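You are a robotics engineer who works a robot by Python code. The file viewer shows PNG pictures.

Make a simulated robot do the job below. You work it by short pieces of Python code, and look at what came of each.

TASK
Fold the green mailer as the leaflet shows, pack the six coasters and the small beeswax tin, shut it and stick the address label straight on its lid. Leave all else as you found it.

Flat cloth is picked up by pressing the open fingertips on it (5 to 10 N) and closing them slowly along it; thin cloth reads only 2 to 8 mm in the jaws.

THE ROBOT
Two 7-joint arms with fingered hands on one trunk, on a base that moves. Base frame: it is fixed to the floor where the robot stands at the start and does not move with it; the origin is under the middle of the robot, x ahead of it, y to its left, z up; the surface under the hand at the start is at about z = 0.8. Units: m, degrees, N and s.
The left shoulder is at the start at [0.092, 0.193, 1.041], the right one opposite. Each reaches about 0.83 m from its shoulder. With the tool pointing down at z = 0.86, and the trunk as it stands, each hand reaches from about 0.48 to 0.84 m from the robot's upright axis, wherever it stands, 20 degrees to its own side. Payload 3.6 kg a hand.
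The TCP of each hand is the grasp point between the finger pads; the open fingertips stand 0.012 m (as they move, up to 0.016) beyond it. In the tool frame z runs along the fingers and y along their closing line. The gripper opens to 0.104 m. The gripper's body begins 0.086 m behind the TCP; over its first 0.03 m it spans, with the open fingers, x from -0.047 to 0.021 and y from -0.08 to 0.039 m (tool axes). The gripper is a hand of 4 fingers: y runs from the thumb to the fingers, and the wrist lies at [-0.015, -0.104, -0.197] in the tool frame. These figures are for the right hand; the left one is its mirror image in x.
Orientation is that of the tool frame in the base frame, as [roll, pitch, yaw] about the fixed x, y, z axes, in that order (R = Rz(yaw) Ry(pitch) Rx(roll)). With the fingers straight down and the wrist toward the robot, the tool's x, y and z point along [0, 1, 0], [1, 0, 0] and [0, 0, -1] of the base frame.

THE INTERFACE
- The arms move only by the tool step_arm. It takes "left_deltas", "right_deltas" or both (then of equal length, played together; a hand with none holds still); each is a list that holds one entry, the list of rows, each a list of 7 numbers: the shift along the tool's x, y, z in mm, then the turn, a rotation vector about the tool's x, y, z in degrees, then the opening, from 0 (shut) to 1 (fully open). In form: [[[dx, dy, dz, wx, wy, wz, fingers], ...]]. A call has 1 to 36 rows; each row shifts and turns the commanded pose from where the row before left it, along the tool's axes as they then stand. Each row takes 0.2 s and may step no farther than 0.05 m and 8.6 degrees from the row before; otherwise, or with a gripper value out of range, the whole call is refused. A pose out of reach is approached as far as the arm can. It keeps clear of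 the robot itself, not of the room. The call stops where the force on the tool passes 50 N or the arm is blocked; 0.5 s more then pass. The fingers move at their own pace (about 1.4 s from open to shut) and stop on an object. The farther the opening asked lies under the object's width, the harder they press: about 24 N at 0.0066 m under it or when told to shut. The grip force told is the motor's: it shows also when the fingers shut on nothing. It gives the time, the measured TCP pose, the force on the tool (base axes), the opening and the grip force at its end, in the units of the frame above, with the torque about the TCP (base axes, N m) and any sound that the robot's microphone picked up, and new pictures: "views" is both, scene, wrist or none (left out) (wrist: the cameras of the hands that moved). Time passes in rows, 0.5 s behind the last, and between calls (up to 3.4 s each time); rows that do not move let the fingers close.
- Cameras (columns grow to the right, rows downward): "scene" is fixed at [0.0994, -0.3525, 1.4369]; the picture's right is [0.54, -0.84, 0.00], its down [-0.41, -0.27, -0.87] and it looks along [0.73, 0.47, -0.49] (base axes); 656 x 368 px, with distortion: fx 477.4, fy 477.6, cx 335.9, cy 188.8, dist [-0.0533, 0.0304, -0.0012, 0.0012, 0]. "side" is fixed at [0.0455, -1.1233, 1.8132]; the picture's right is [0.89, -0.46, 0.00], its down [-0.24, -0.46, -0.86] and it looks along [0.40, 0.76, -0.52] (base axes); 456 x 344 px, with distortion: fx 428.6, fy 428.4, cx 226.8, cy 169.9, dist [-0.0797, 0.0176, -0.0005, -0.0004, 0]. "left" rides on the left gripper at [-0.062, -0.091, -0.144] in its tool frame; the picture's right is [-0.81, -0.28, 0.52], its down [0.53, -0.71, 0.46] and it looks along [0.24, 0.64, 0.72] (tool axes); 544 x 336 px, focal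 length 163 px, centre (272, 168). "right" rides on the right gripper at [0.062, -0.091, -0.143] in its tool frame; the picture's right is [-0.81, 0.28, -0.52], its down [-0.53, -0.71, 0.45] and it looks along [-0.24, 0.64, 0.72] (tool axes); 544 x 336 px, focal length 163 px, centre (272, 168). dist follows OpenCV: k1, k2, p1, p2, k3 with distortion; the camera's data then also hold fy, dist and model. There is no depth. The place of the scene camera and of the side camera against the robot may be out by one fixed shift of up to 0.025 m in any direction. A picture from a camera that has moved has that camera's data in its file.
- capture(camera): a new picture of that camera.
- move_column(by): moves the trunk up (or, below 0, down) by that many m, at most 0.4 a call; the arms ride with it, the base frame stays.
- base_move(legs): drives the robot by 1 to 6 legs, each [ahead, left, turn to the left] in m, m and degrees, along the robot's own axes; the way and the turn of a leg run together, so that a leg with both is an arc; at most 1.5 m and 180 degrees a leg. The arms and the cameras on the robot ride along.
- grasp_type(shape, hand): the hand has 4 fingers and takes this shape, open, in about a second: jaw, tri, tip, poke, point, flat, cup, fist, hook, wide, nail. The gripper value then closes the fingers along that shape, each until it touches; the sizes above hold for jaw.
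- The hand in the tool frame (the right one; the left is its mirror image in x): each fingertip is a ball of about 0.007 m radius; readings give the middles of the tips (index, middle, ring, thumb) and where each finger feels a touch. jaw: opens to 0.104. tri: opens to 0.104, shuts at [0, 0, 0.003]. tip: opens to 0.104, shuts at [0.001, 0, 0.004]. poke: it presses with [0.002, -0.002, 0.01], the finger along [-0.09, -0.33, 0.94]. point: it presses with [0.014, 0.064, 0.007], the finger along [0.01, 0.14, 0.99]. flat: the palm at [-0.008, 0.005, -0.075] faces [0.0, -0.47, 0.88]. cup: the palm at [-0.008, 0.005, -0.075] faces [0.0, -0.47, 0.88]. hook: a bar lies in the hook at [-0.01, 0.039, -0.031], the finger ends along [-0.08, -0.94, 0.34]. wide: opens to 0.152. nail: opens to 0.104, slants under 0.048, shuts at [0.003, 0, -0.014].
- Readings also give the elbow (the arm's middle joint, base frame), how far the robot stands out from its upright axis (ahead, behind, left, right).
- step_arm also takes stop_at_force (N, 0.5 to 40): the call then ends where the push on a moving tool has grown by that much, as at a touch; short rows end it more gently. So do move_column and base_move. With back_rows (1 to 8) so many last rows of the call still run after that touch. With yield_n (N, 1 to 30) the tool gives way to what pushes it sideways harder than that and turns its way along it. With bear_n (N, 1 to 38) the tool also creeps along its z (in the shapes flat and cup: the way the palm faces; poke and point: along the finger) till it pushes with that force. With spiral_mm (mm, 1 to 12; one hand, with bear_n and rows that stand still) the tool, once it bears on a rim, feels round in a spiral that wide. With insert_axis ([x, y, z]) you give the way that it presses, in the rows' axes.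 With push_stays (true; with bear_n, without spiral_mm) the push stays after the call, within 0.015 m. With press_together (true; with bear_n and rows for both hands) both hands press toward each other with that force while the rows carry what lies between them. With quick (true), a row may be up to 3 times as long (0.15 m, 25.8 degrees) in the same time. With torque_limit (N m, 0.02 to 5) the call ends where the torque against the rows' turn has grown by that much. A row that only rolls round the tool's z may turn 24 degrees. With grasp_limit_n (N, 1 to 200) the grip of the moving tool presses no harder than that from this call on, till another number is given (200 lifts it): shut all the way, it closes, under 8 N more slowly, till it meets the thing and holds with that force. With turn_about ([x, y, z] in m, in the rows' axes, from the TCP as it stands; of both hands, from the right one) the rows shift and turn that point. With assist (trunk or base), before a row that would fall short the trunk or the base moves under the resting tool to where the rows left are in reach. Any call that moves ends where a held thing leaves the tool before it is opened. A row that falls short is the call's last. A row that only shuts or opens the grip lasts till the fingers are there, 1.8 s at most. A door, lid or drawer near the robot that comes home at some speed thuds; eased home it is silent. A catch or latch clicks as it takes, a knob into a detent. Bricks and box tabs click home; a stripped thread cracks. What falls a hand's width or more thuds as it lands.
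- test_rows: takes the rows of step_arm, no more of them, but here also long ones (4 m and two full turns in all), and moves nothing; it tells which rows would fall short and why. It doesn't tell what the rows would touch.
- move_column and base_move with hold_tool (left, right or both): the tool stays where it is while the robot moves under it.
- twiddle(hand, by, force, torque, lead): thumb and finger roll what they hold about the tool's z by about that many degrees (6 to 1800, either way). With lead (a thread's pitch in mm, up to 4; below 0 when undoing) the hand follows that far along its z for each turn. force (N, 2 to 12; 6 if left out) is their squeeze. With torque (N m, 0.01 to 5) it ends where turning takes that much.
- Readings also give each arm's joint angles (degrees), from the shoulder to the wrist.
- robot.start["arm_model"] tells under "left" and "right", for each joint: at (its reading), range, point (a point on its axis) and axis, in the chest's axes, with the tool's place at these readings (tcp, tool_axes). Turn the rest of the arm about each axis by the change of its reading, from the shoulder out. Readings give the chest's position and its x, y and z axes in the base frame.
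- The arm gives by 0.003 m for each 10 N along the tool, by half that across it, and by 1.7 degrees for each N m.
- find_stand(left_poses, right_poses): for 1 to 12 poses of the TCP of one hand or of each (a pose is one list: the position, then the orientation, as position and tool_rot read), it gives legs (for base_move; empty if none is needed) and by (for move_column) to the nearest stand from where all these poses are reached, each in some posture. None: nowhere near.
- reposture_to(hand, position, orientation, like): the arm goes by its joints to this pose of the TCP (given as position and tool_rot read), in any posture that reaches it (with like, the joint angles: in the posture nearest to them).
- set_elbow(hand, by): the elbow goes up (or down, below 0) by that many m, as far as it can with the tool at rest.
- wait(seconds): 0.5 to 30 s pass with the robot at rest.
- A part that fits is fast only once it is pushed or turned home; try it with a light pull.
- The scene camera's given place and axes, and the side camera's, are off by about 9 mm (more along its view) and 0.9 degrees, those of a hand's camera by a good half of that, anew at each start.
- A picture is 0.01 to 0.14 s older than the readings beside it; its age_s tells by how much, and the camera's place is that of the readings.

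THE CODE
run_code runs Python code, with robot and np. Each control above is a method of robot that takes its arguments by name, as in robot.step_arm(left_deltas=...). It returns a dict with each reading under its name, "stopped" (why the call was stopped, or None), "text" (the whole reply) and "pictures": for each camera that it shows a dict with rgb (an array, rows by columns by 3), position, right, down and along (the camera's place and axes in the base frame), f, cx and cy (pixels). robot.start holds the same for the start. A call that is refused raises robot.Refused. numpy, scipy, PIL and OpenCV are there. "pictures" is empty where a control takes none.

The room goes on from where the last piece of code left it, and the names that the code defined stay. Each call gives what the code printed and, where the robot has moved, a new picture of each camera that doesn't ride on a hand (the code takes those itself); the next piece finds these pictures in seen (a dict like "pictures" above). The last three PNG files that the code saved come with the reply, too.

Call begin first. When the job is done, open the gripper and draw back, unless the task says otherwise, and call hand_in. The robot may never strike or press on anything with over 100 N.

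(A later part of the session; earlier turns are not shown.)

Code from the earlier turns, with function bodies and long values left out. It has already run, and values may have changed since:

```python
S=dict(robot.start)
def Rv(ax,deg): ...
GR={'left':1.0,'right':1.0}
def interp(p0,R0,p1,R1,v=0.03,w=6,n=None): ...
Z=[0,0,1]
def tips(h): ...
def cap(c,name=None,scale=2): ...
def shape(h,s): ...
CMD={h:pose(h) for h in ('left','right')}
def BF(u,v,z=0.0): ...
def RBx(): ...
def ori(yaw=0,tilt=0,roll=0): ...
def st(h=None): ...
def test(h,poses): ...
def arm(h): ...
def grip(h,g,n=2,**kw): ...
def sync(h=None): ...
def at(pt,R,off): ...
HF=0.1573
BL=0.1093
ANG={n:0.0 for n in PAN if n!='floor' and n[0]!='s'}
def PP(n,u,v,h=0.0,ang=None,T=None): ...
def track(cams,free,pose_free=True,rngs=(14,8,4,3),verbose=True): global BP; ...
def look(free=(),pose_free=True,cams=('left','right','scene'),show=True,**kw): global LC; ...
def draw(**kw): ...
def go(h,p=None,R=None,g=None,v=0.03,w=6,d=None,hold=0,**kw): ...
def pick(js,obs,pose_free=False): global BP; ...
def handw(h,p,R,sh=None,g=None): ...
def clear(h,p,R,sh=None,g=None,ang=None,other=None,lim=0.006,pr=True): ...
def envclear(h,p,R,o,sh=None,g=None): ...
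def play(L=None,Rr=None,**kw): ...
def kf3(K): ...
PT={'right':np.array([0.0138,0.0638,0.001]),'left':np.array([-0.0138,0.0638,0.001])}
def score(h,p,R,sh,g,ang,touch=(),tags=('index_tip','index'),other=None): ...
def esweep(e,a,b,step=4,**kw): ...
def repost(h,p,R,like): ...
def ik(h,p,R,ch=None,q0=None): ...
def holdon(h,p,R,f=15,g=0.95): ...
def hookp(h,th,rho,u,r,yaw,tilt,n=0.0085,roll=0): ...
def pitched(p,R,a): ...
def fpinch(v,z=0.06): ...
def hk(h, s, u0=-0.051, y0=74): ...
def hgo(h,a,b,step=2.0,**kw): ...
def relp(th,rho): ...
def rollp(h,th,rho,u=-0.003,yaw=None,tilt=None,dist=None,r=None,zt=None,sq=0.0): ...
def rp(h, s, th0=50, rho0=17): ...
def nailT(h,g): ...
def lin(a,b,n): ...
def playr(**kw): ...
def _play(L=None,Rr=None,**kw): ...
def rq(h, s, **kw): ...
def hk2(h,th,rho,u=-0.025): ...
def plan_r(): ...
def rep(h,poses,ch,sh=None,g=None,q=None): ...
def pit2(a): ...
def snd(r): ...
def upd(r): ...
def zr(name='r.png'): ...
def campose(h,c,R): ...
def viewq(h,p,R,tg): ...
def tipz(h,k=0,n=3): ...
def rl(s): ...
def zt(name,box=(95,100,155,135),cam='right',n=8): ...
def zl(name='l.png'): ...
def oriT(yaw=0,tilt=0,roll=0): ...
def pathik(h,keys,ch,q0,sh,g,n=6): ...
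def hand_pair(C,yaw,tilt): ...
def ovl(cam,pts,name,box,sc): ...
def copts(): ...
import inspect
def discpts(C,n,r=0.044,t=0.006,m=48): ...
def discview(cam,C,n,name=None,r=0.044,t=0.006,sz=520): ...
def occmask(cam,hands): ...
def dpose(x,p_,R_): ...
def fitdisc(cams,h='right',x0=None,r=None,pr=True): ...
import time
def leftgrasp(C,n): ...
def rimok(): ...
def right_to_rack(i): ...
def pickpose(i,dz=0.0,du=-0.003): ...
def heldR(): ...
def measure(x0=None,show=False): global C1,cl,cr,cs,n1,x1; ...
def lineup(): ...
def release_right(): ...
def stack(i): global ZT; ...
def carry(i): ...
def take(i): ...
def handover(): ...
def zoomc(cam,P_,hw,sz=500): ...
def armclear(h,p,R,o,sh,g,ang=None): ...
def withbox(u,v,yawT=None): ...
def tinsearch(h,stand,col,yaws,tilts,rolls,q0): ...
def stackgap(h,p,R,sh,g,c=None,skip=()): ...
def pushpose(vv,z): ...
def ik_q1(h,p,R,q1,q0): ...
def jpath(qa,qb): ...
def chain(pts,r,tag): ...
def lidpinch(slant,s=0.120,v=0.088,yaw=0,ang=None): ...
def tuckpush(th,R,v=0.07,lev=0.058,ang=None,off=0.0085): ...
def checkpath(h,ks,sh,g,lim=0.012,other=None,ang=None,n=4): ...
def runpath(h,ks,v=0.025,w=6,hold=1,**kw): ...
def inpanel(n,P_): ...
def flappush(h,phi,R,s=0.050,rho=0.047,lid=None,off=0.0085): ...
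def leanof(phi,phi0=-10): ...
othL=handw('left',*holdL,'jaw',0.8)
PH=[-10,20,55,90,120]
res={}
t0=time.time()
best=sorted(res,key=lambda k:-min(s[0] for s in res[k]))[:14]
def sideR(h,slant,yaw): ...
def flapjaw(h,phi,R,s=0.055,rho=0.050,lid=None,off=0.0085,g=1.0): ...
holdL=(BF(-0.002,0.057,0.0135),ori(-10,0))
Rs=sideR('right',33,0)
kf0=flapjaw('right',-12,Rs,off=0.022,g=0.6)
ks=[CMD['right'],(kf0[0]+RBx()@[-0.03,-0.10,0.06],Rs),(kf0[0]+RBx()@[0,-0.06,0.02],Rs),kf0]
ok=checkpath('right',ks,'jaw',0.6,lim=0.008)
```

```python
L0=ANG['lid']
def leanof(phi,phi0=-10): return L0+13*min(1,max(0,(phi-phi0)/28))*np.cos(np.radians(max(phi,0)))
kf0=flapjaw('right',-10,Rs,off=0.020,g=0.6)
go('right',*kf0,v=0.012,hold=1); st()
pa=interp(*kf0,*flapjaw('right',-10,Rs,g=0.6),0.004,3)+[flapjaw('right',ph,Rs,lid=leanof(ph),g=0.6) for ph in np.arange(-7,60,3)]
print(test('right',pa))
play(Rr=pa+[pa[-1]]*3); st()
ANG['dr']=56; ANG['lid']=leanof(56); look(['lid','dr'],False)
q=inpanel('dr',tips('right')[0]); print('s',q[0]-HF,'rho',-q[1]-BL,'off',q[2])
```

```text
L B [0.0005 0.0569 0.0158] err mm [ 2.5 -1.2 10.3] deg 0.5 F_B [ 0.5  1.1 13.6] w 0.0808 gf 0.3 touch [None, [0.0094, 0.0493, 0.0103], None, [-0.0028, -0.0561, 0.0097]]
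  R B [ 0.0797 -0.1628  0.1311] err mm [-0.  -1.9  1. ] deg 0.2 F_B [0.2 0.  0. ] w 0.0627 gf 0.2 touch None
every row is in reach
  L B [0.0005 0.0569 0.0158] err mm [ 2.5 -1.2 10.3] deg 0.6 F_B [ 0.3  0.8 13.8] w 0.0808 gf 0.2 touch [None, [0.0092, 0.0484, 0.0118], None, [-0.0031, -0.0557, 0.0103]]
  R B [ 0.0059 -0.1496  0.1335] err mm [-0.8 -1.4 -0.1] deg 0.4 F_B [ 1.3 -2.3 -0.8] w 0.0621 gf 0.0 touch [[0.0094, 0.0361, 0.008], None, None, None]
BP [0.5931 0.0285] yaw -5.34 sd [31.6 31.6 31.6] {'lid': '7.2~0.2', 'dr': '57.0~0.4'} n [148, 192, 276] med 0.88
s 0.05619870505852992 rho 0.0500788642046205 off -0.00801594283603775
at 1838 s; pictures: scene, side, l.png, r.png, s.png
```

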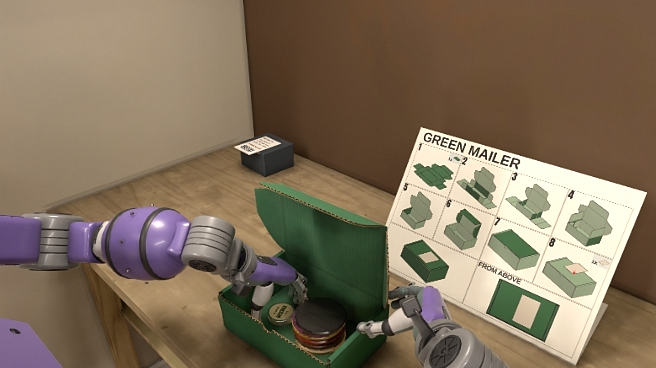

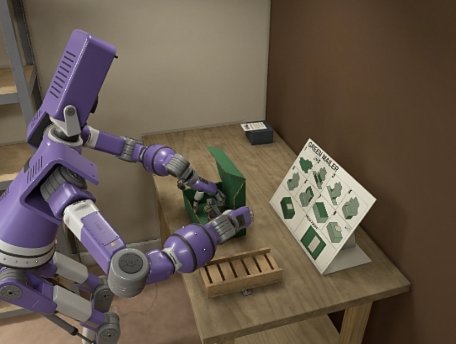

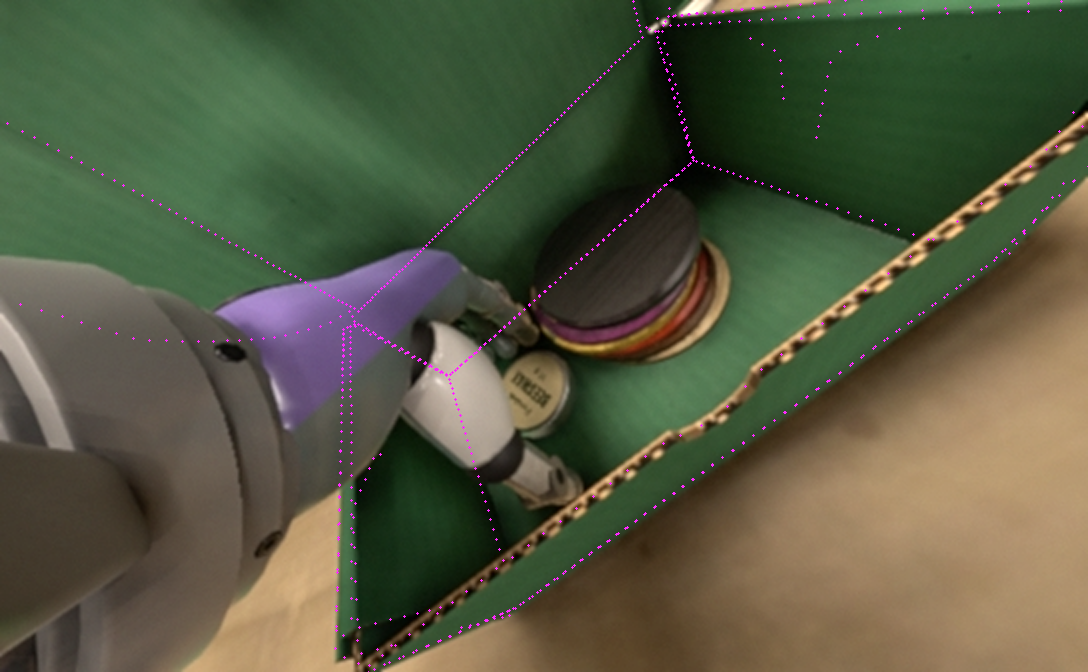

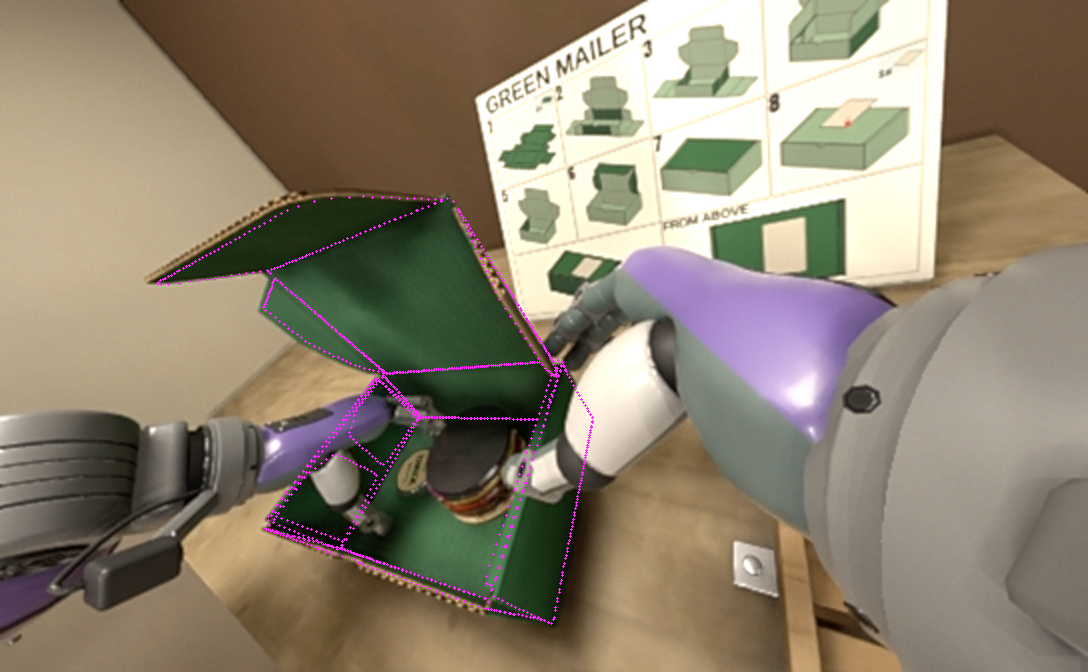

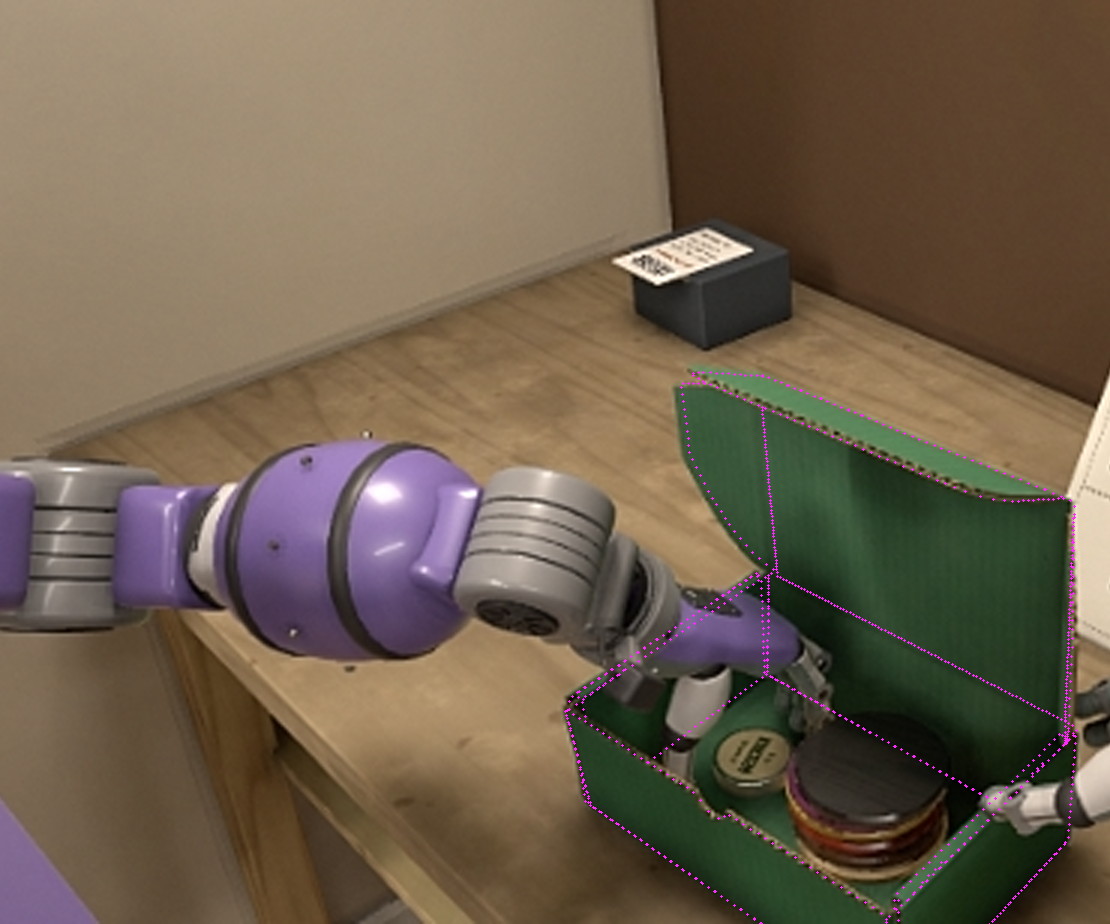

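```python
pa=[flapjaw('right',ph,Rs,lid=leanof(ph),g=0.6) for ph in np.arange(62,117,3)]
play(Rr=pa+[pa[-1]]*3); st()
ANG['dr']=114; ANG['lid']=leanof(114); look(['lid','dr'],False,show=False)
q=inpanel('dr',tips('right')[0]); print('s',q[0]-HF,'rho',-q[1]-BL,'off',q[2])
pa=[flapjaw('right',ph,Rs,lid=L0,g=0.6) for ph in np.arange(110,66,-5)]
play(Rr=pa); go('right',d=RBx()@[-0.01,-0.04,0.01],v=0.015,hold=2); st('right')
ANG['dr']=83; ANG['lid']=L0; look(['lid','dr'],False)
```

```text
L B [0.0005 0.0569 0.0158] err mm [ 2.5 -1.2 10.3] deg 0.6 F_B [ 0.6  0.7 13.5] w 0.0808 gf 0.6 touch [None, [0.0089, 0.0497, 0.0109], None, [-0.0026, -0.0555, 0.0096]]
  R B [ 0.0101 -0.1017  0.1436] err mm [ 0.7 -0.8  0.8] deg 0.4 F_B [-1.1 -2.9 -0.5] w 0.0624 gf 0.1 touch [[0.01, 0.0416, 0.0116], None, None, None]
BP [0.5931 0.0285] yaw -5.34 sd [31.6 31.6 31.6] {'lid': '3.6~0.3', 'dr': '114.0~31.6'} n [150, 150, 200] med 0.70
s 0.06395526710609736 rho 0.03951704454089207 off -0.0023430857838703644
  R B [-0.0021 -0.1806  0.1496] err mm [ 0.1 -0.4  1.2] deg 0.4 F_B [-0.1 -0.6  0.2] w 0.0625 gf 0.1 touch None
BP [0.5931 0.0285] yaw -5.34 sd [31.6 31.6 31.6] {'lid': '4.1~0.2', 'dr': '82.7~14.7'} n [149, 302, 192] med 0.75
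at 1845 s; pictures: scene, side, l.png, r.png, s.png
```

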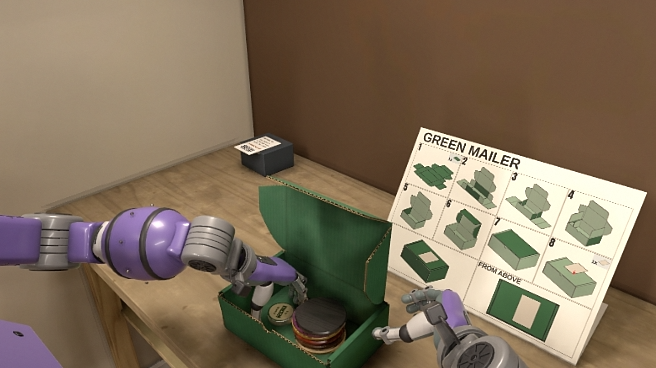

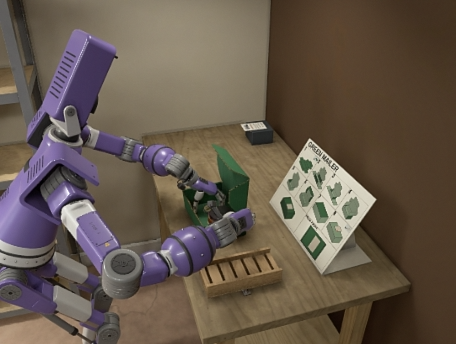

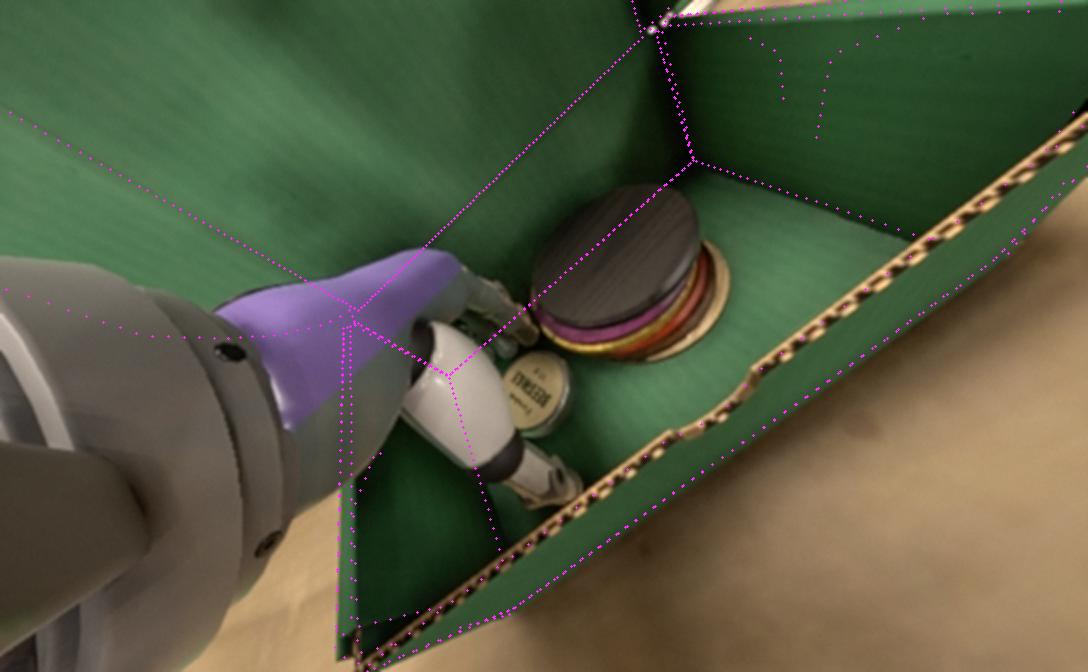

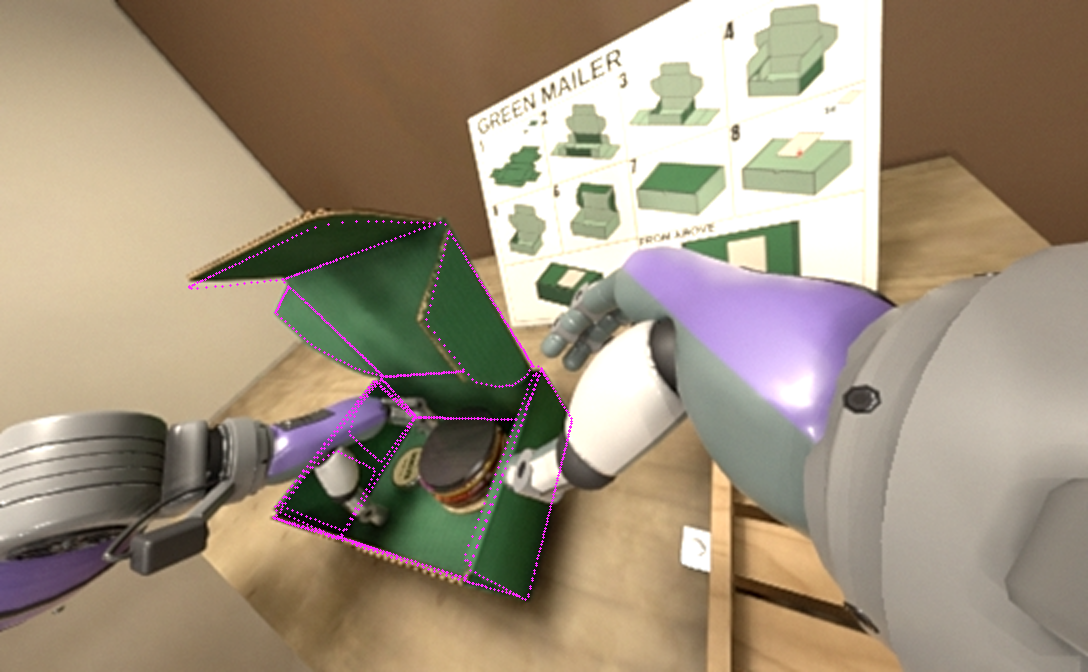

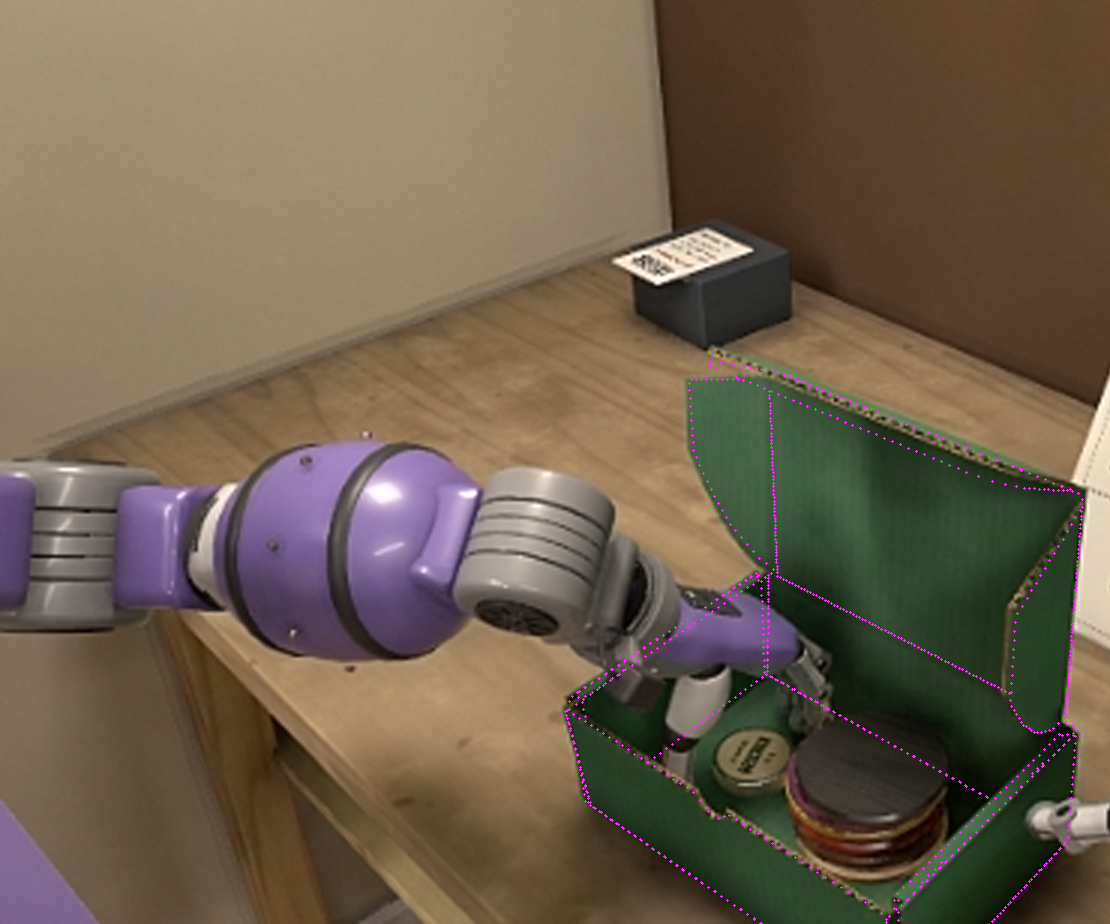

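```python
track(list(LC.values()),['lid','tuck'],False)
pick('dr',[('scene',(1008,603),'dr',0.275,-0.1804),('right',(420,320),'dr',0.275,-0.1804)])
go('left',d=[0,0,0.02],v=0.006); sync('left')
ks=[CMD['left'],(BF(-0.006,0.057,0.11),holdL[1]),(BF(-0.06,0.11,0.17),holdL[1]),(BF(-0.03,0.27,0.22),sideR('left',45,10))]
GR['left']=0.7
if checkpath('left',ks,'jaw',0.8,lim=0.008): runpath('left',ks)
holdR=(BF(0.010,-0.022,0.0495),ori(10,0))
clear('right',*holdR,'jaw',0.35,lim=0.02)
ks=[CMD['right'],(BF(-0.07,-0.20,0.19),ori(40,10,20)),(BF(-0.06,-0.05,0.15),holdR[1]),(BF(0.0,-0.022,0.11),holdR[1]),(BF(0.01,-0.022,0.07),holdR[1])]
ok=checkpath('right',ks,'jaw',0.35,lim=0.010)
```

```text
BP [0.5931 0.0285] yaw -5.34 sd [31.6 31.6 31.6] {'lid': '4.3~0.2', 'tuck': '58.4~0.3'} n [149, 311, 200] med 0.69
{'dr': 86.5} res [-0.7  3.9 -0.4  2.3]
   TXT ['stopped in row 4 (left hand): the held thing left the tool; the commanded pose is now the measured one']
  STOPPED: stopped in row 4 (left hand): the held thing left the tool; the commanded pose is now the measured one
    every row is in reach
    middle/K:11 middle/lid:12 ring/K:16 ring/lid:16
    every row is in reach
at 1851 s; pictures: scene, side
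```

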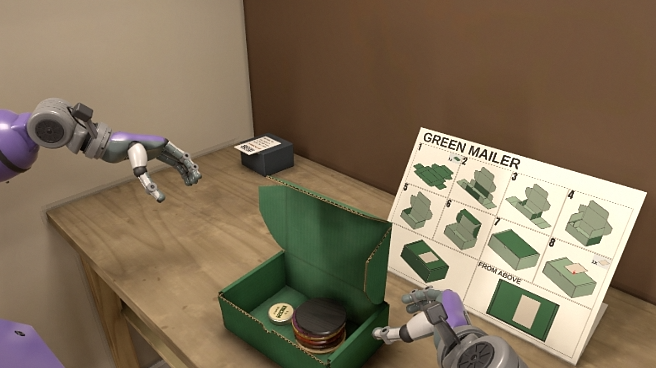

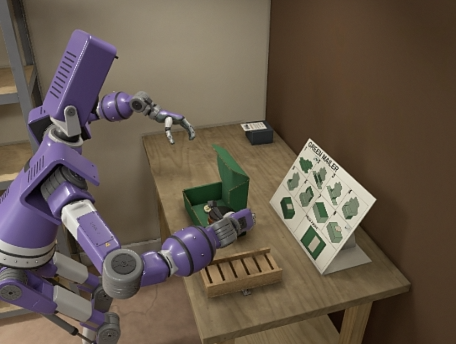

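```python
holdR=(BF(0.008,-0.024,0.0495),ori(10,0))
ks=[CMD['right'],(BF(-0.07,-0.20,0.19),ori(40,10,20)),(BF(-0.06,-0.05,0.15),holdR[1]),(BF(0.0,-0.024,0.11),holdR[1]),(BF(0.008,-0.024,0.08),holdR[1])]
GR['right']=0.25; runpath('right',ks); holdon('right',*holdR,f=15,g=0.25)
Rs=sideR('left',33,0); kf0=flapjaw('left',ANG['dl'],Rs,off=0.020,g=0.6)
ks=[CMD['left'],(kf0[0]+RBx()@[0,0.06,0.02],Rs),kf0]
ok=checkpath('left',ks,'jaw',0.6,lim=0.008)
L0=ANG['lid']
def leanof(phi,phi0=0): return L0+11*min(1,max(0,(phi-phi0)/28))*np.cos(np.radians(max(phi,0)))
q=S['left_joint angles']
for ph in(0,25,55,90,116):
    k=flapjaw('left',ph,Rs,lid=leanof(ph),g=0.6); q,e,o=ik('left',*k,None,q); print(ph,q.round(0),end=''); clear('left',*k,'jaw',0.6,ang={'dl':ph,'lid':leanof(ph)},other=handw('right',*CMD['right']),lim=0.012)
if ok: GR['left']=0.6; runpath('left',ks[:2]); arm('left'); look(['lid','dl'],True)
```

```text
R B [ 0.0084 -0.0231  0.0568] err mm [0.4 0.9 9.1] deg 0.3 F_B [-0.  -0.7 15.9] w 0.0265 gf 0.0 touch [[0.01, 0.0245, 0.0124], None, None, [0.0033, -0.0267, 0.0118]]
    every row is in reach
0 [ 83.  58. -64.  95.  98. -25.  39.]    index/dl:-1 middle/dl:0 index_tip/dl:0 middle_tip/dl:1
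25 [100.  65. -89. 103. 102. -13.  42.]    index/dl:-1 index_tip/dl:0 middle/dl:2 middle_tip/dl:2
55 [ 99.  66. -90. 108.  82. -11.  62.]    index/dl:-1 index_tip/dl:0 middle/dl:6 middle_tip/dl:6
90 [ 99.  64. -90. 112.  59. -14.  86.]    index/dl:-1 index_tip/dl:0 middle/dl:7 middle_tip/dl:8
116 [100.  60. -89. 111.  51. -16.  95.]    index/dl:-1 index_tip/dl:0 middle/dl:6 middle_tip/dl:7
  left q [61.6, 46.3, -20.0, 89.1, 89.0, -52.6, 28.9] elbowT [0.227 0.559 0.981]
BP [0.5948 0.0291] yaw -5.28 sd [0.2 0.2 0.1] {'lid': '4.0~0.2', 'dl': '1.9~0.5'} n [190, 171, 203] med 0.93
at 1864 s; pictures: scene, side, l.png, r.png, s.png
```

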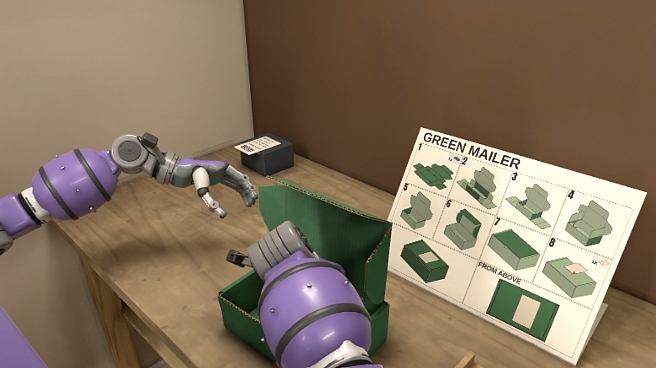

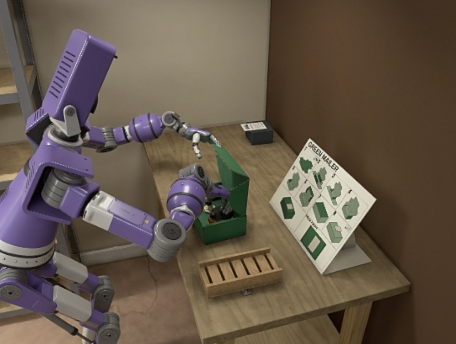

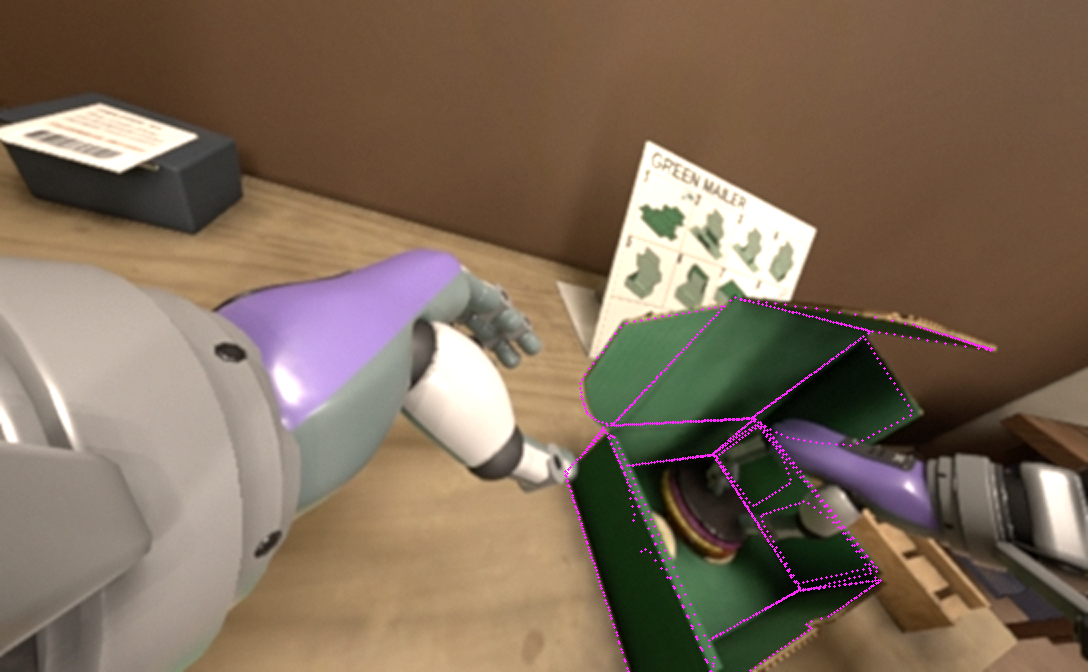

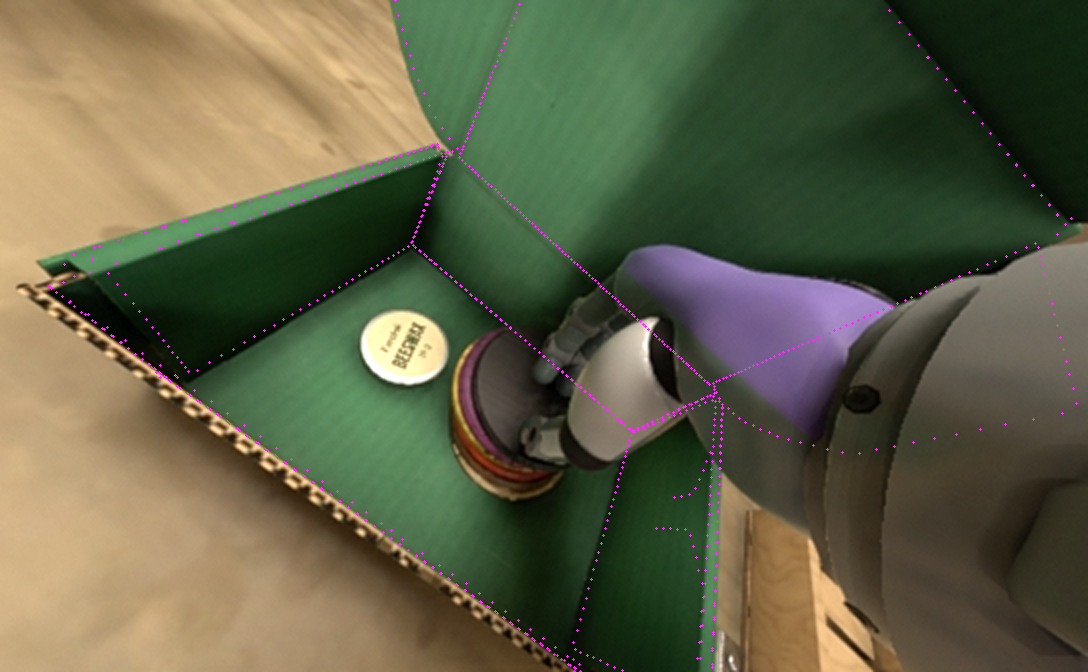

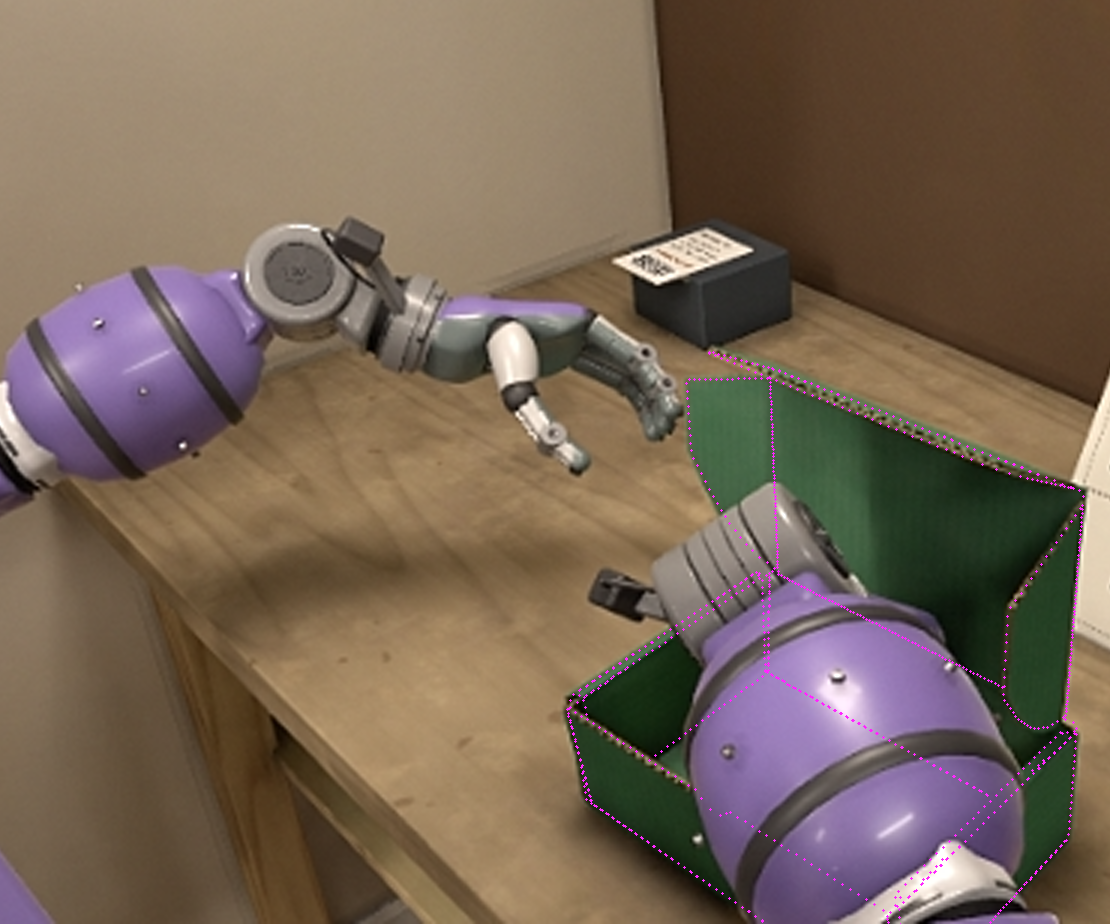

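```python
L0=ANG['lid']; kf0=flapjaw('left',ANG['dl'],Rs,off=0.020,g=0.6)
pa0=interp(*CMD['left'],*kf0,0.012,3)
pa=interp(*kf0,*flapjaw('left',ANG['dl'],Rs,g=0.6),0.004,3)+[flapjaw('left',ph,Rs,lid=leanof(ph),g=0.6) for ph in np.arange(4,62,3)]
t=test('left',pa0+pa); print(t)
if 'every' in t:
    play(L=pa0); play(L=pa+[pa[-1]]*3); st()
    ANG['dl']=60; ANG['lid']=leanof(60); look(['lid','dl'],False,show=False)
    q=inpanel('dl',tips('left')[0]); print('s',q[0]-HF,'rho',q[1]-BL,'off',q[2])
    if 0.04<q[1]-BL<0.06 and abs(q[2]+0.0085)<0.005:
        Lm=ANG['lid']
        def leanof(phi): return Lm+(L0+3-Lm)*(phi-60)/55
        pa=[flapjaw('left',ph,Rs,lid=leanof(ph),g=0.6) for ph in np.arange(63,116,3)]
        play(L=pa+[pa[-1]]*3); st()
        pa=[flapjaw('left',ph,Rs,lid=L0+3,g=0.6) for ph in np.arange(110,66,-5)]
        play(L=pa); go('left',d=RBx()@[-0.01,0.04,0.01],v=0.015,hold=2)
        ANG['dl']=85; ANG['lid']=L0+3; look(['lid','dl'],False)
    else: draw()
```

```text
every row is in reach
  L B [-0.0001  0.1489  0.13  ] err mm [-1.7  2.1 -0.5] deg 0.4 F_B [ 0.9  2.8 -0.5] w 0.0628 gf 0.1 touch [[-0.0077, 0.0339, 0.0084], None, None, None]
  R B [ 0.0069 -0.0224  0.0558] err mm [0.6 2.4 8.1] deg 0.3 F_B [-2.3 -1.  15.2] w 0.0274 gf 0.1 touch [[0.0094, 0.0195, 0.0118], None, None, [0.0034, -0.0245, 0.0118]]
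BP [0.5948 0.0291] yaw -5.28 sd [31.6 31.6 31.6] {'lid': '12.0~0.1', 'dl': '67.1~3.6'} n [238, 191, 252] med 1.02
s 0.05621610178857073 rho 0.0487394755986721 off -0.014413048277088138
at 1871 s; pictures: scene, side, l.png, r.png, s.png
```

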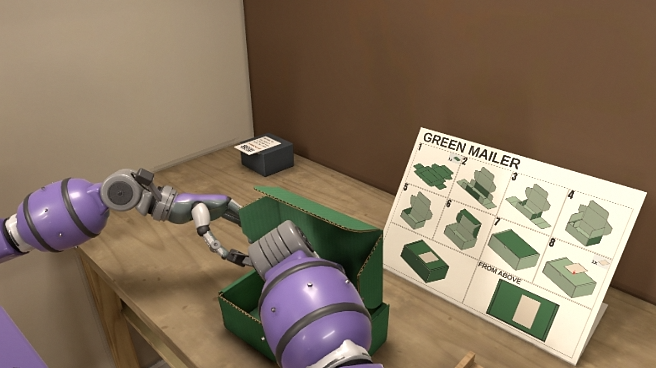

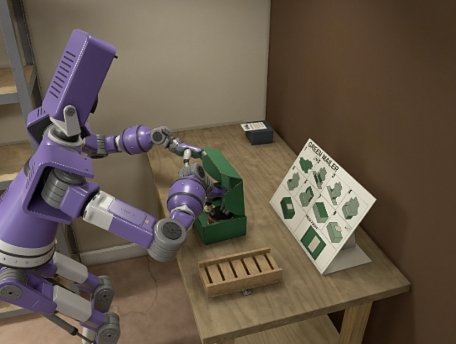

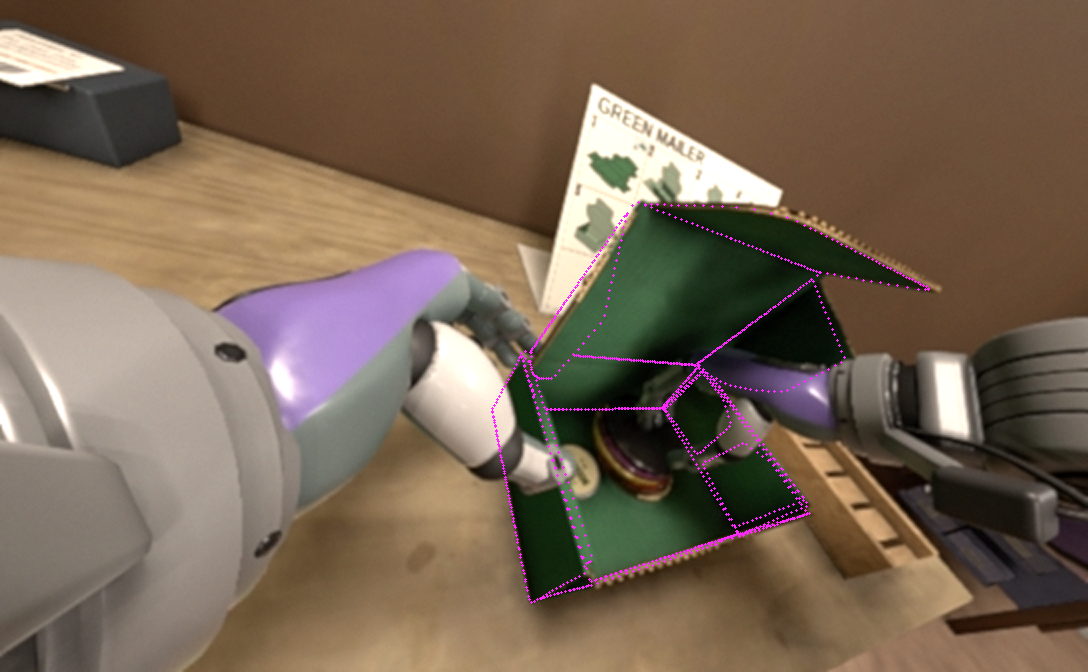

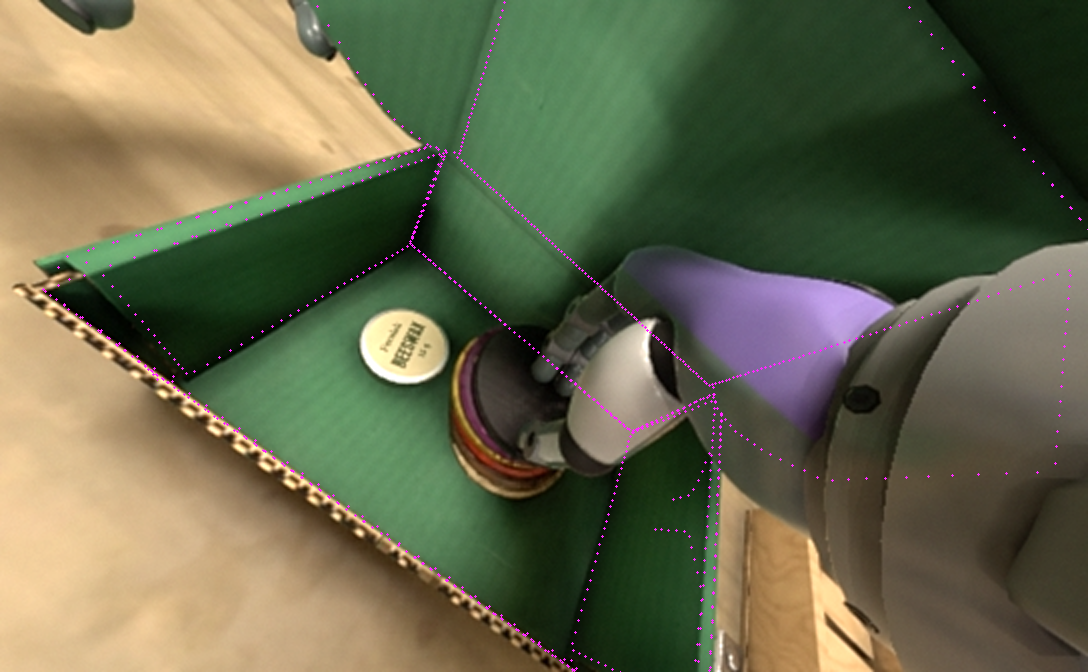

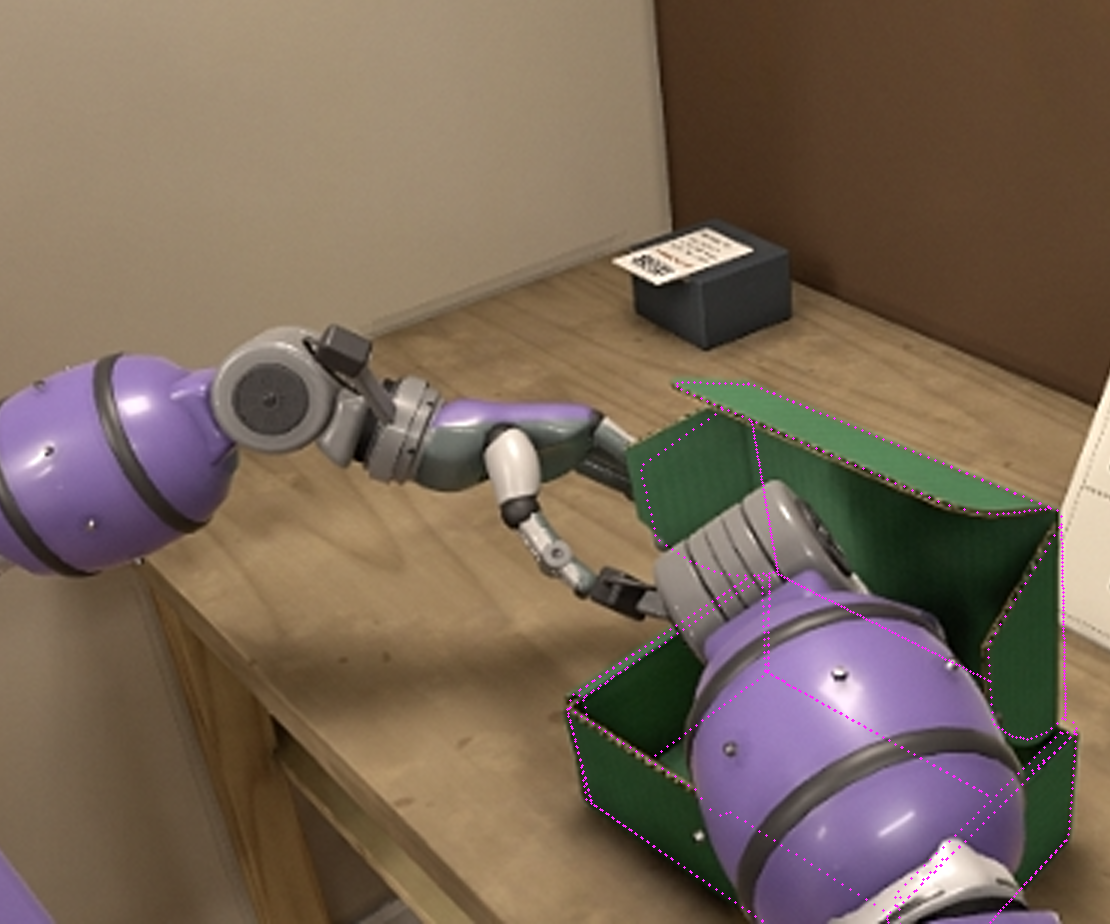

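```python
Lm=12.0
def leanof(phi): return Lm+(L0+3-Lm)*(phi-60)/55
pa=[flapjaw('left',ph,Rs,lid=leanof(ph),g=0.6) for ph in np.arange(63,116,3)]
play(L=pa+[pa[-1]]*3); st(); cap('left','d.png')
pa=[flapjaw('left',ph,Rs,lid=L0+3,g=0.6) for ph in np.arange(110,66,-5)]
play(L=pa); go('left',d=RBx()@[-0.01,0.04,0.01],v=0.015,hold=2)
go('right',d=[0,0,0.02],v=0.006); sync('right')
ks=[CMD['right'],(BF(0.0,-0.024,0.11),holdR[1]),(BF(-0.08,-0.04,0.15),holdR[1]),(BF(-0.10,-0.20,0.22),ori(20,0))]
runpath('right',ks)
ANG['dl']=85; ANG['lid']=L0+3; look(['lid','tuck','K'],True)
```

```text
L B [-0.0061  0.1034  0.133 ] err mm [-0.2  0.8  1.1] deg 0.3 F_B [-0.6  2.1  0.2] w 0.0636 gf 0.0 touch [[-0.0102, 0.0406, 0.0123], None, None, None]
  R B [ 0.0077 -0.0222  0.0562] err mm [1.5 2.6 8.5] deg 0.4 F_B [ 0.6  0.2 15.5] w 0.0276 gf 0.0 touch [[0.0102, 0.0228, 0.0122], None, None, [0.0032, -0.0261, 0.0124]]
BP [0.595  0.0282] yaw -3.72 sd [0.2 0.3 0.1] {'lid': '-6.4~1.4', 'tuck': '63.3~0.6', 'K': '94.5~0.8'} n [356, 243, 167] med 0.72
at 1884 s; pictures: scene, side, l.png, r.png, s.png
```

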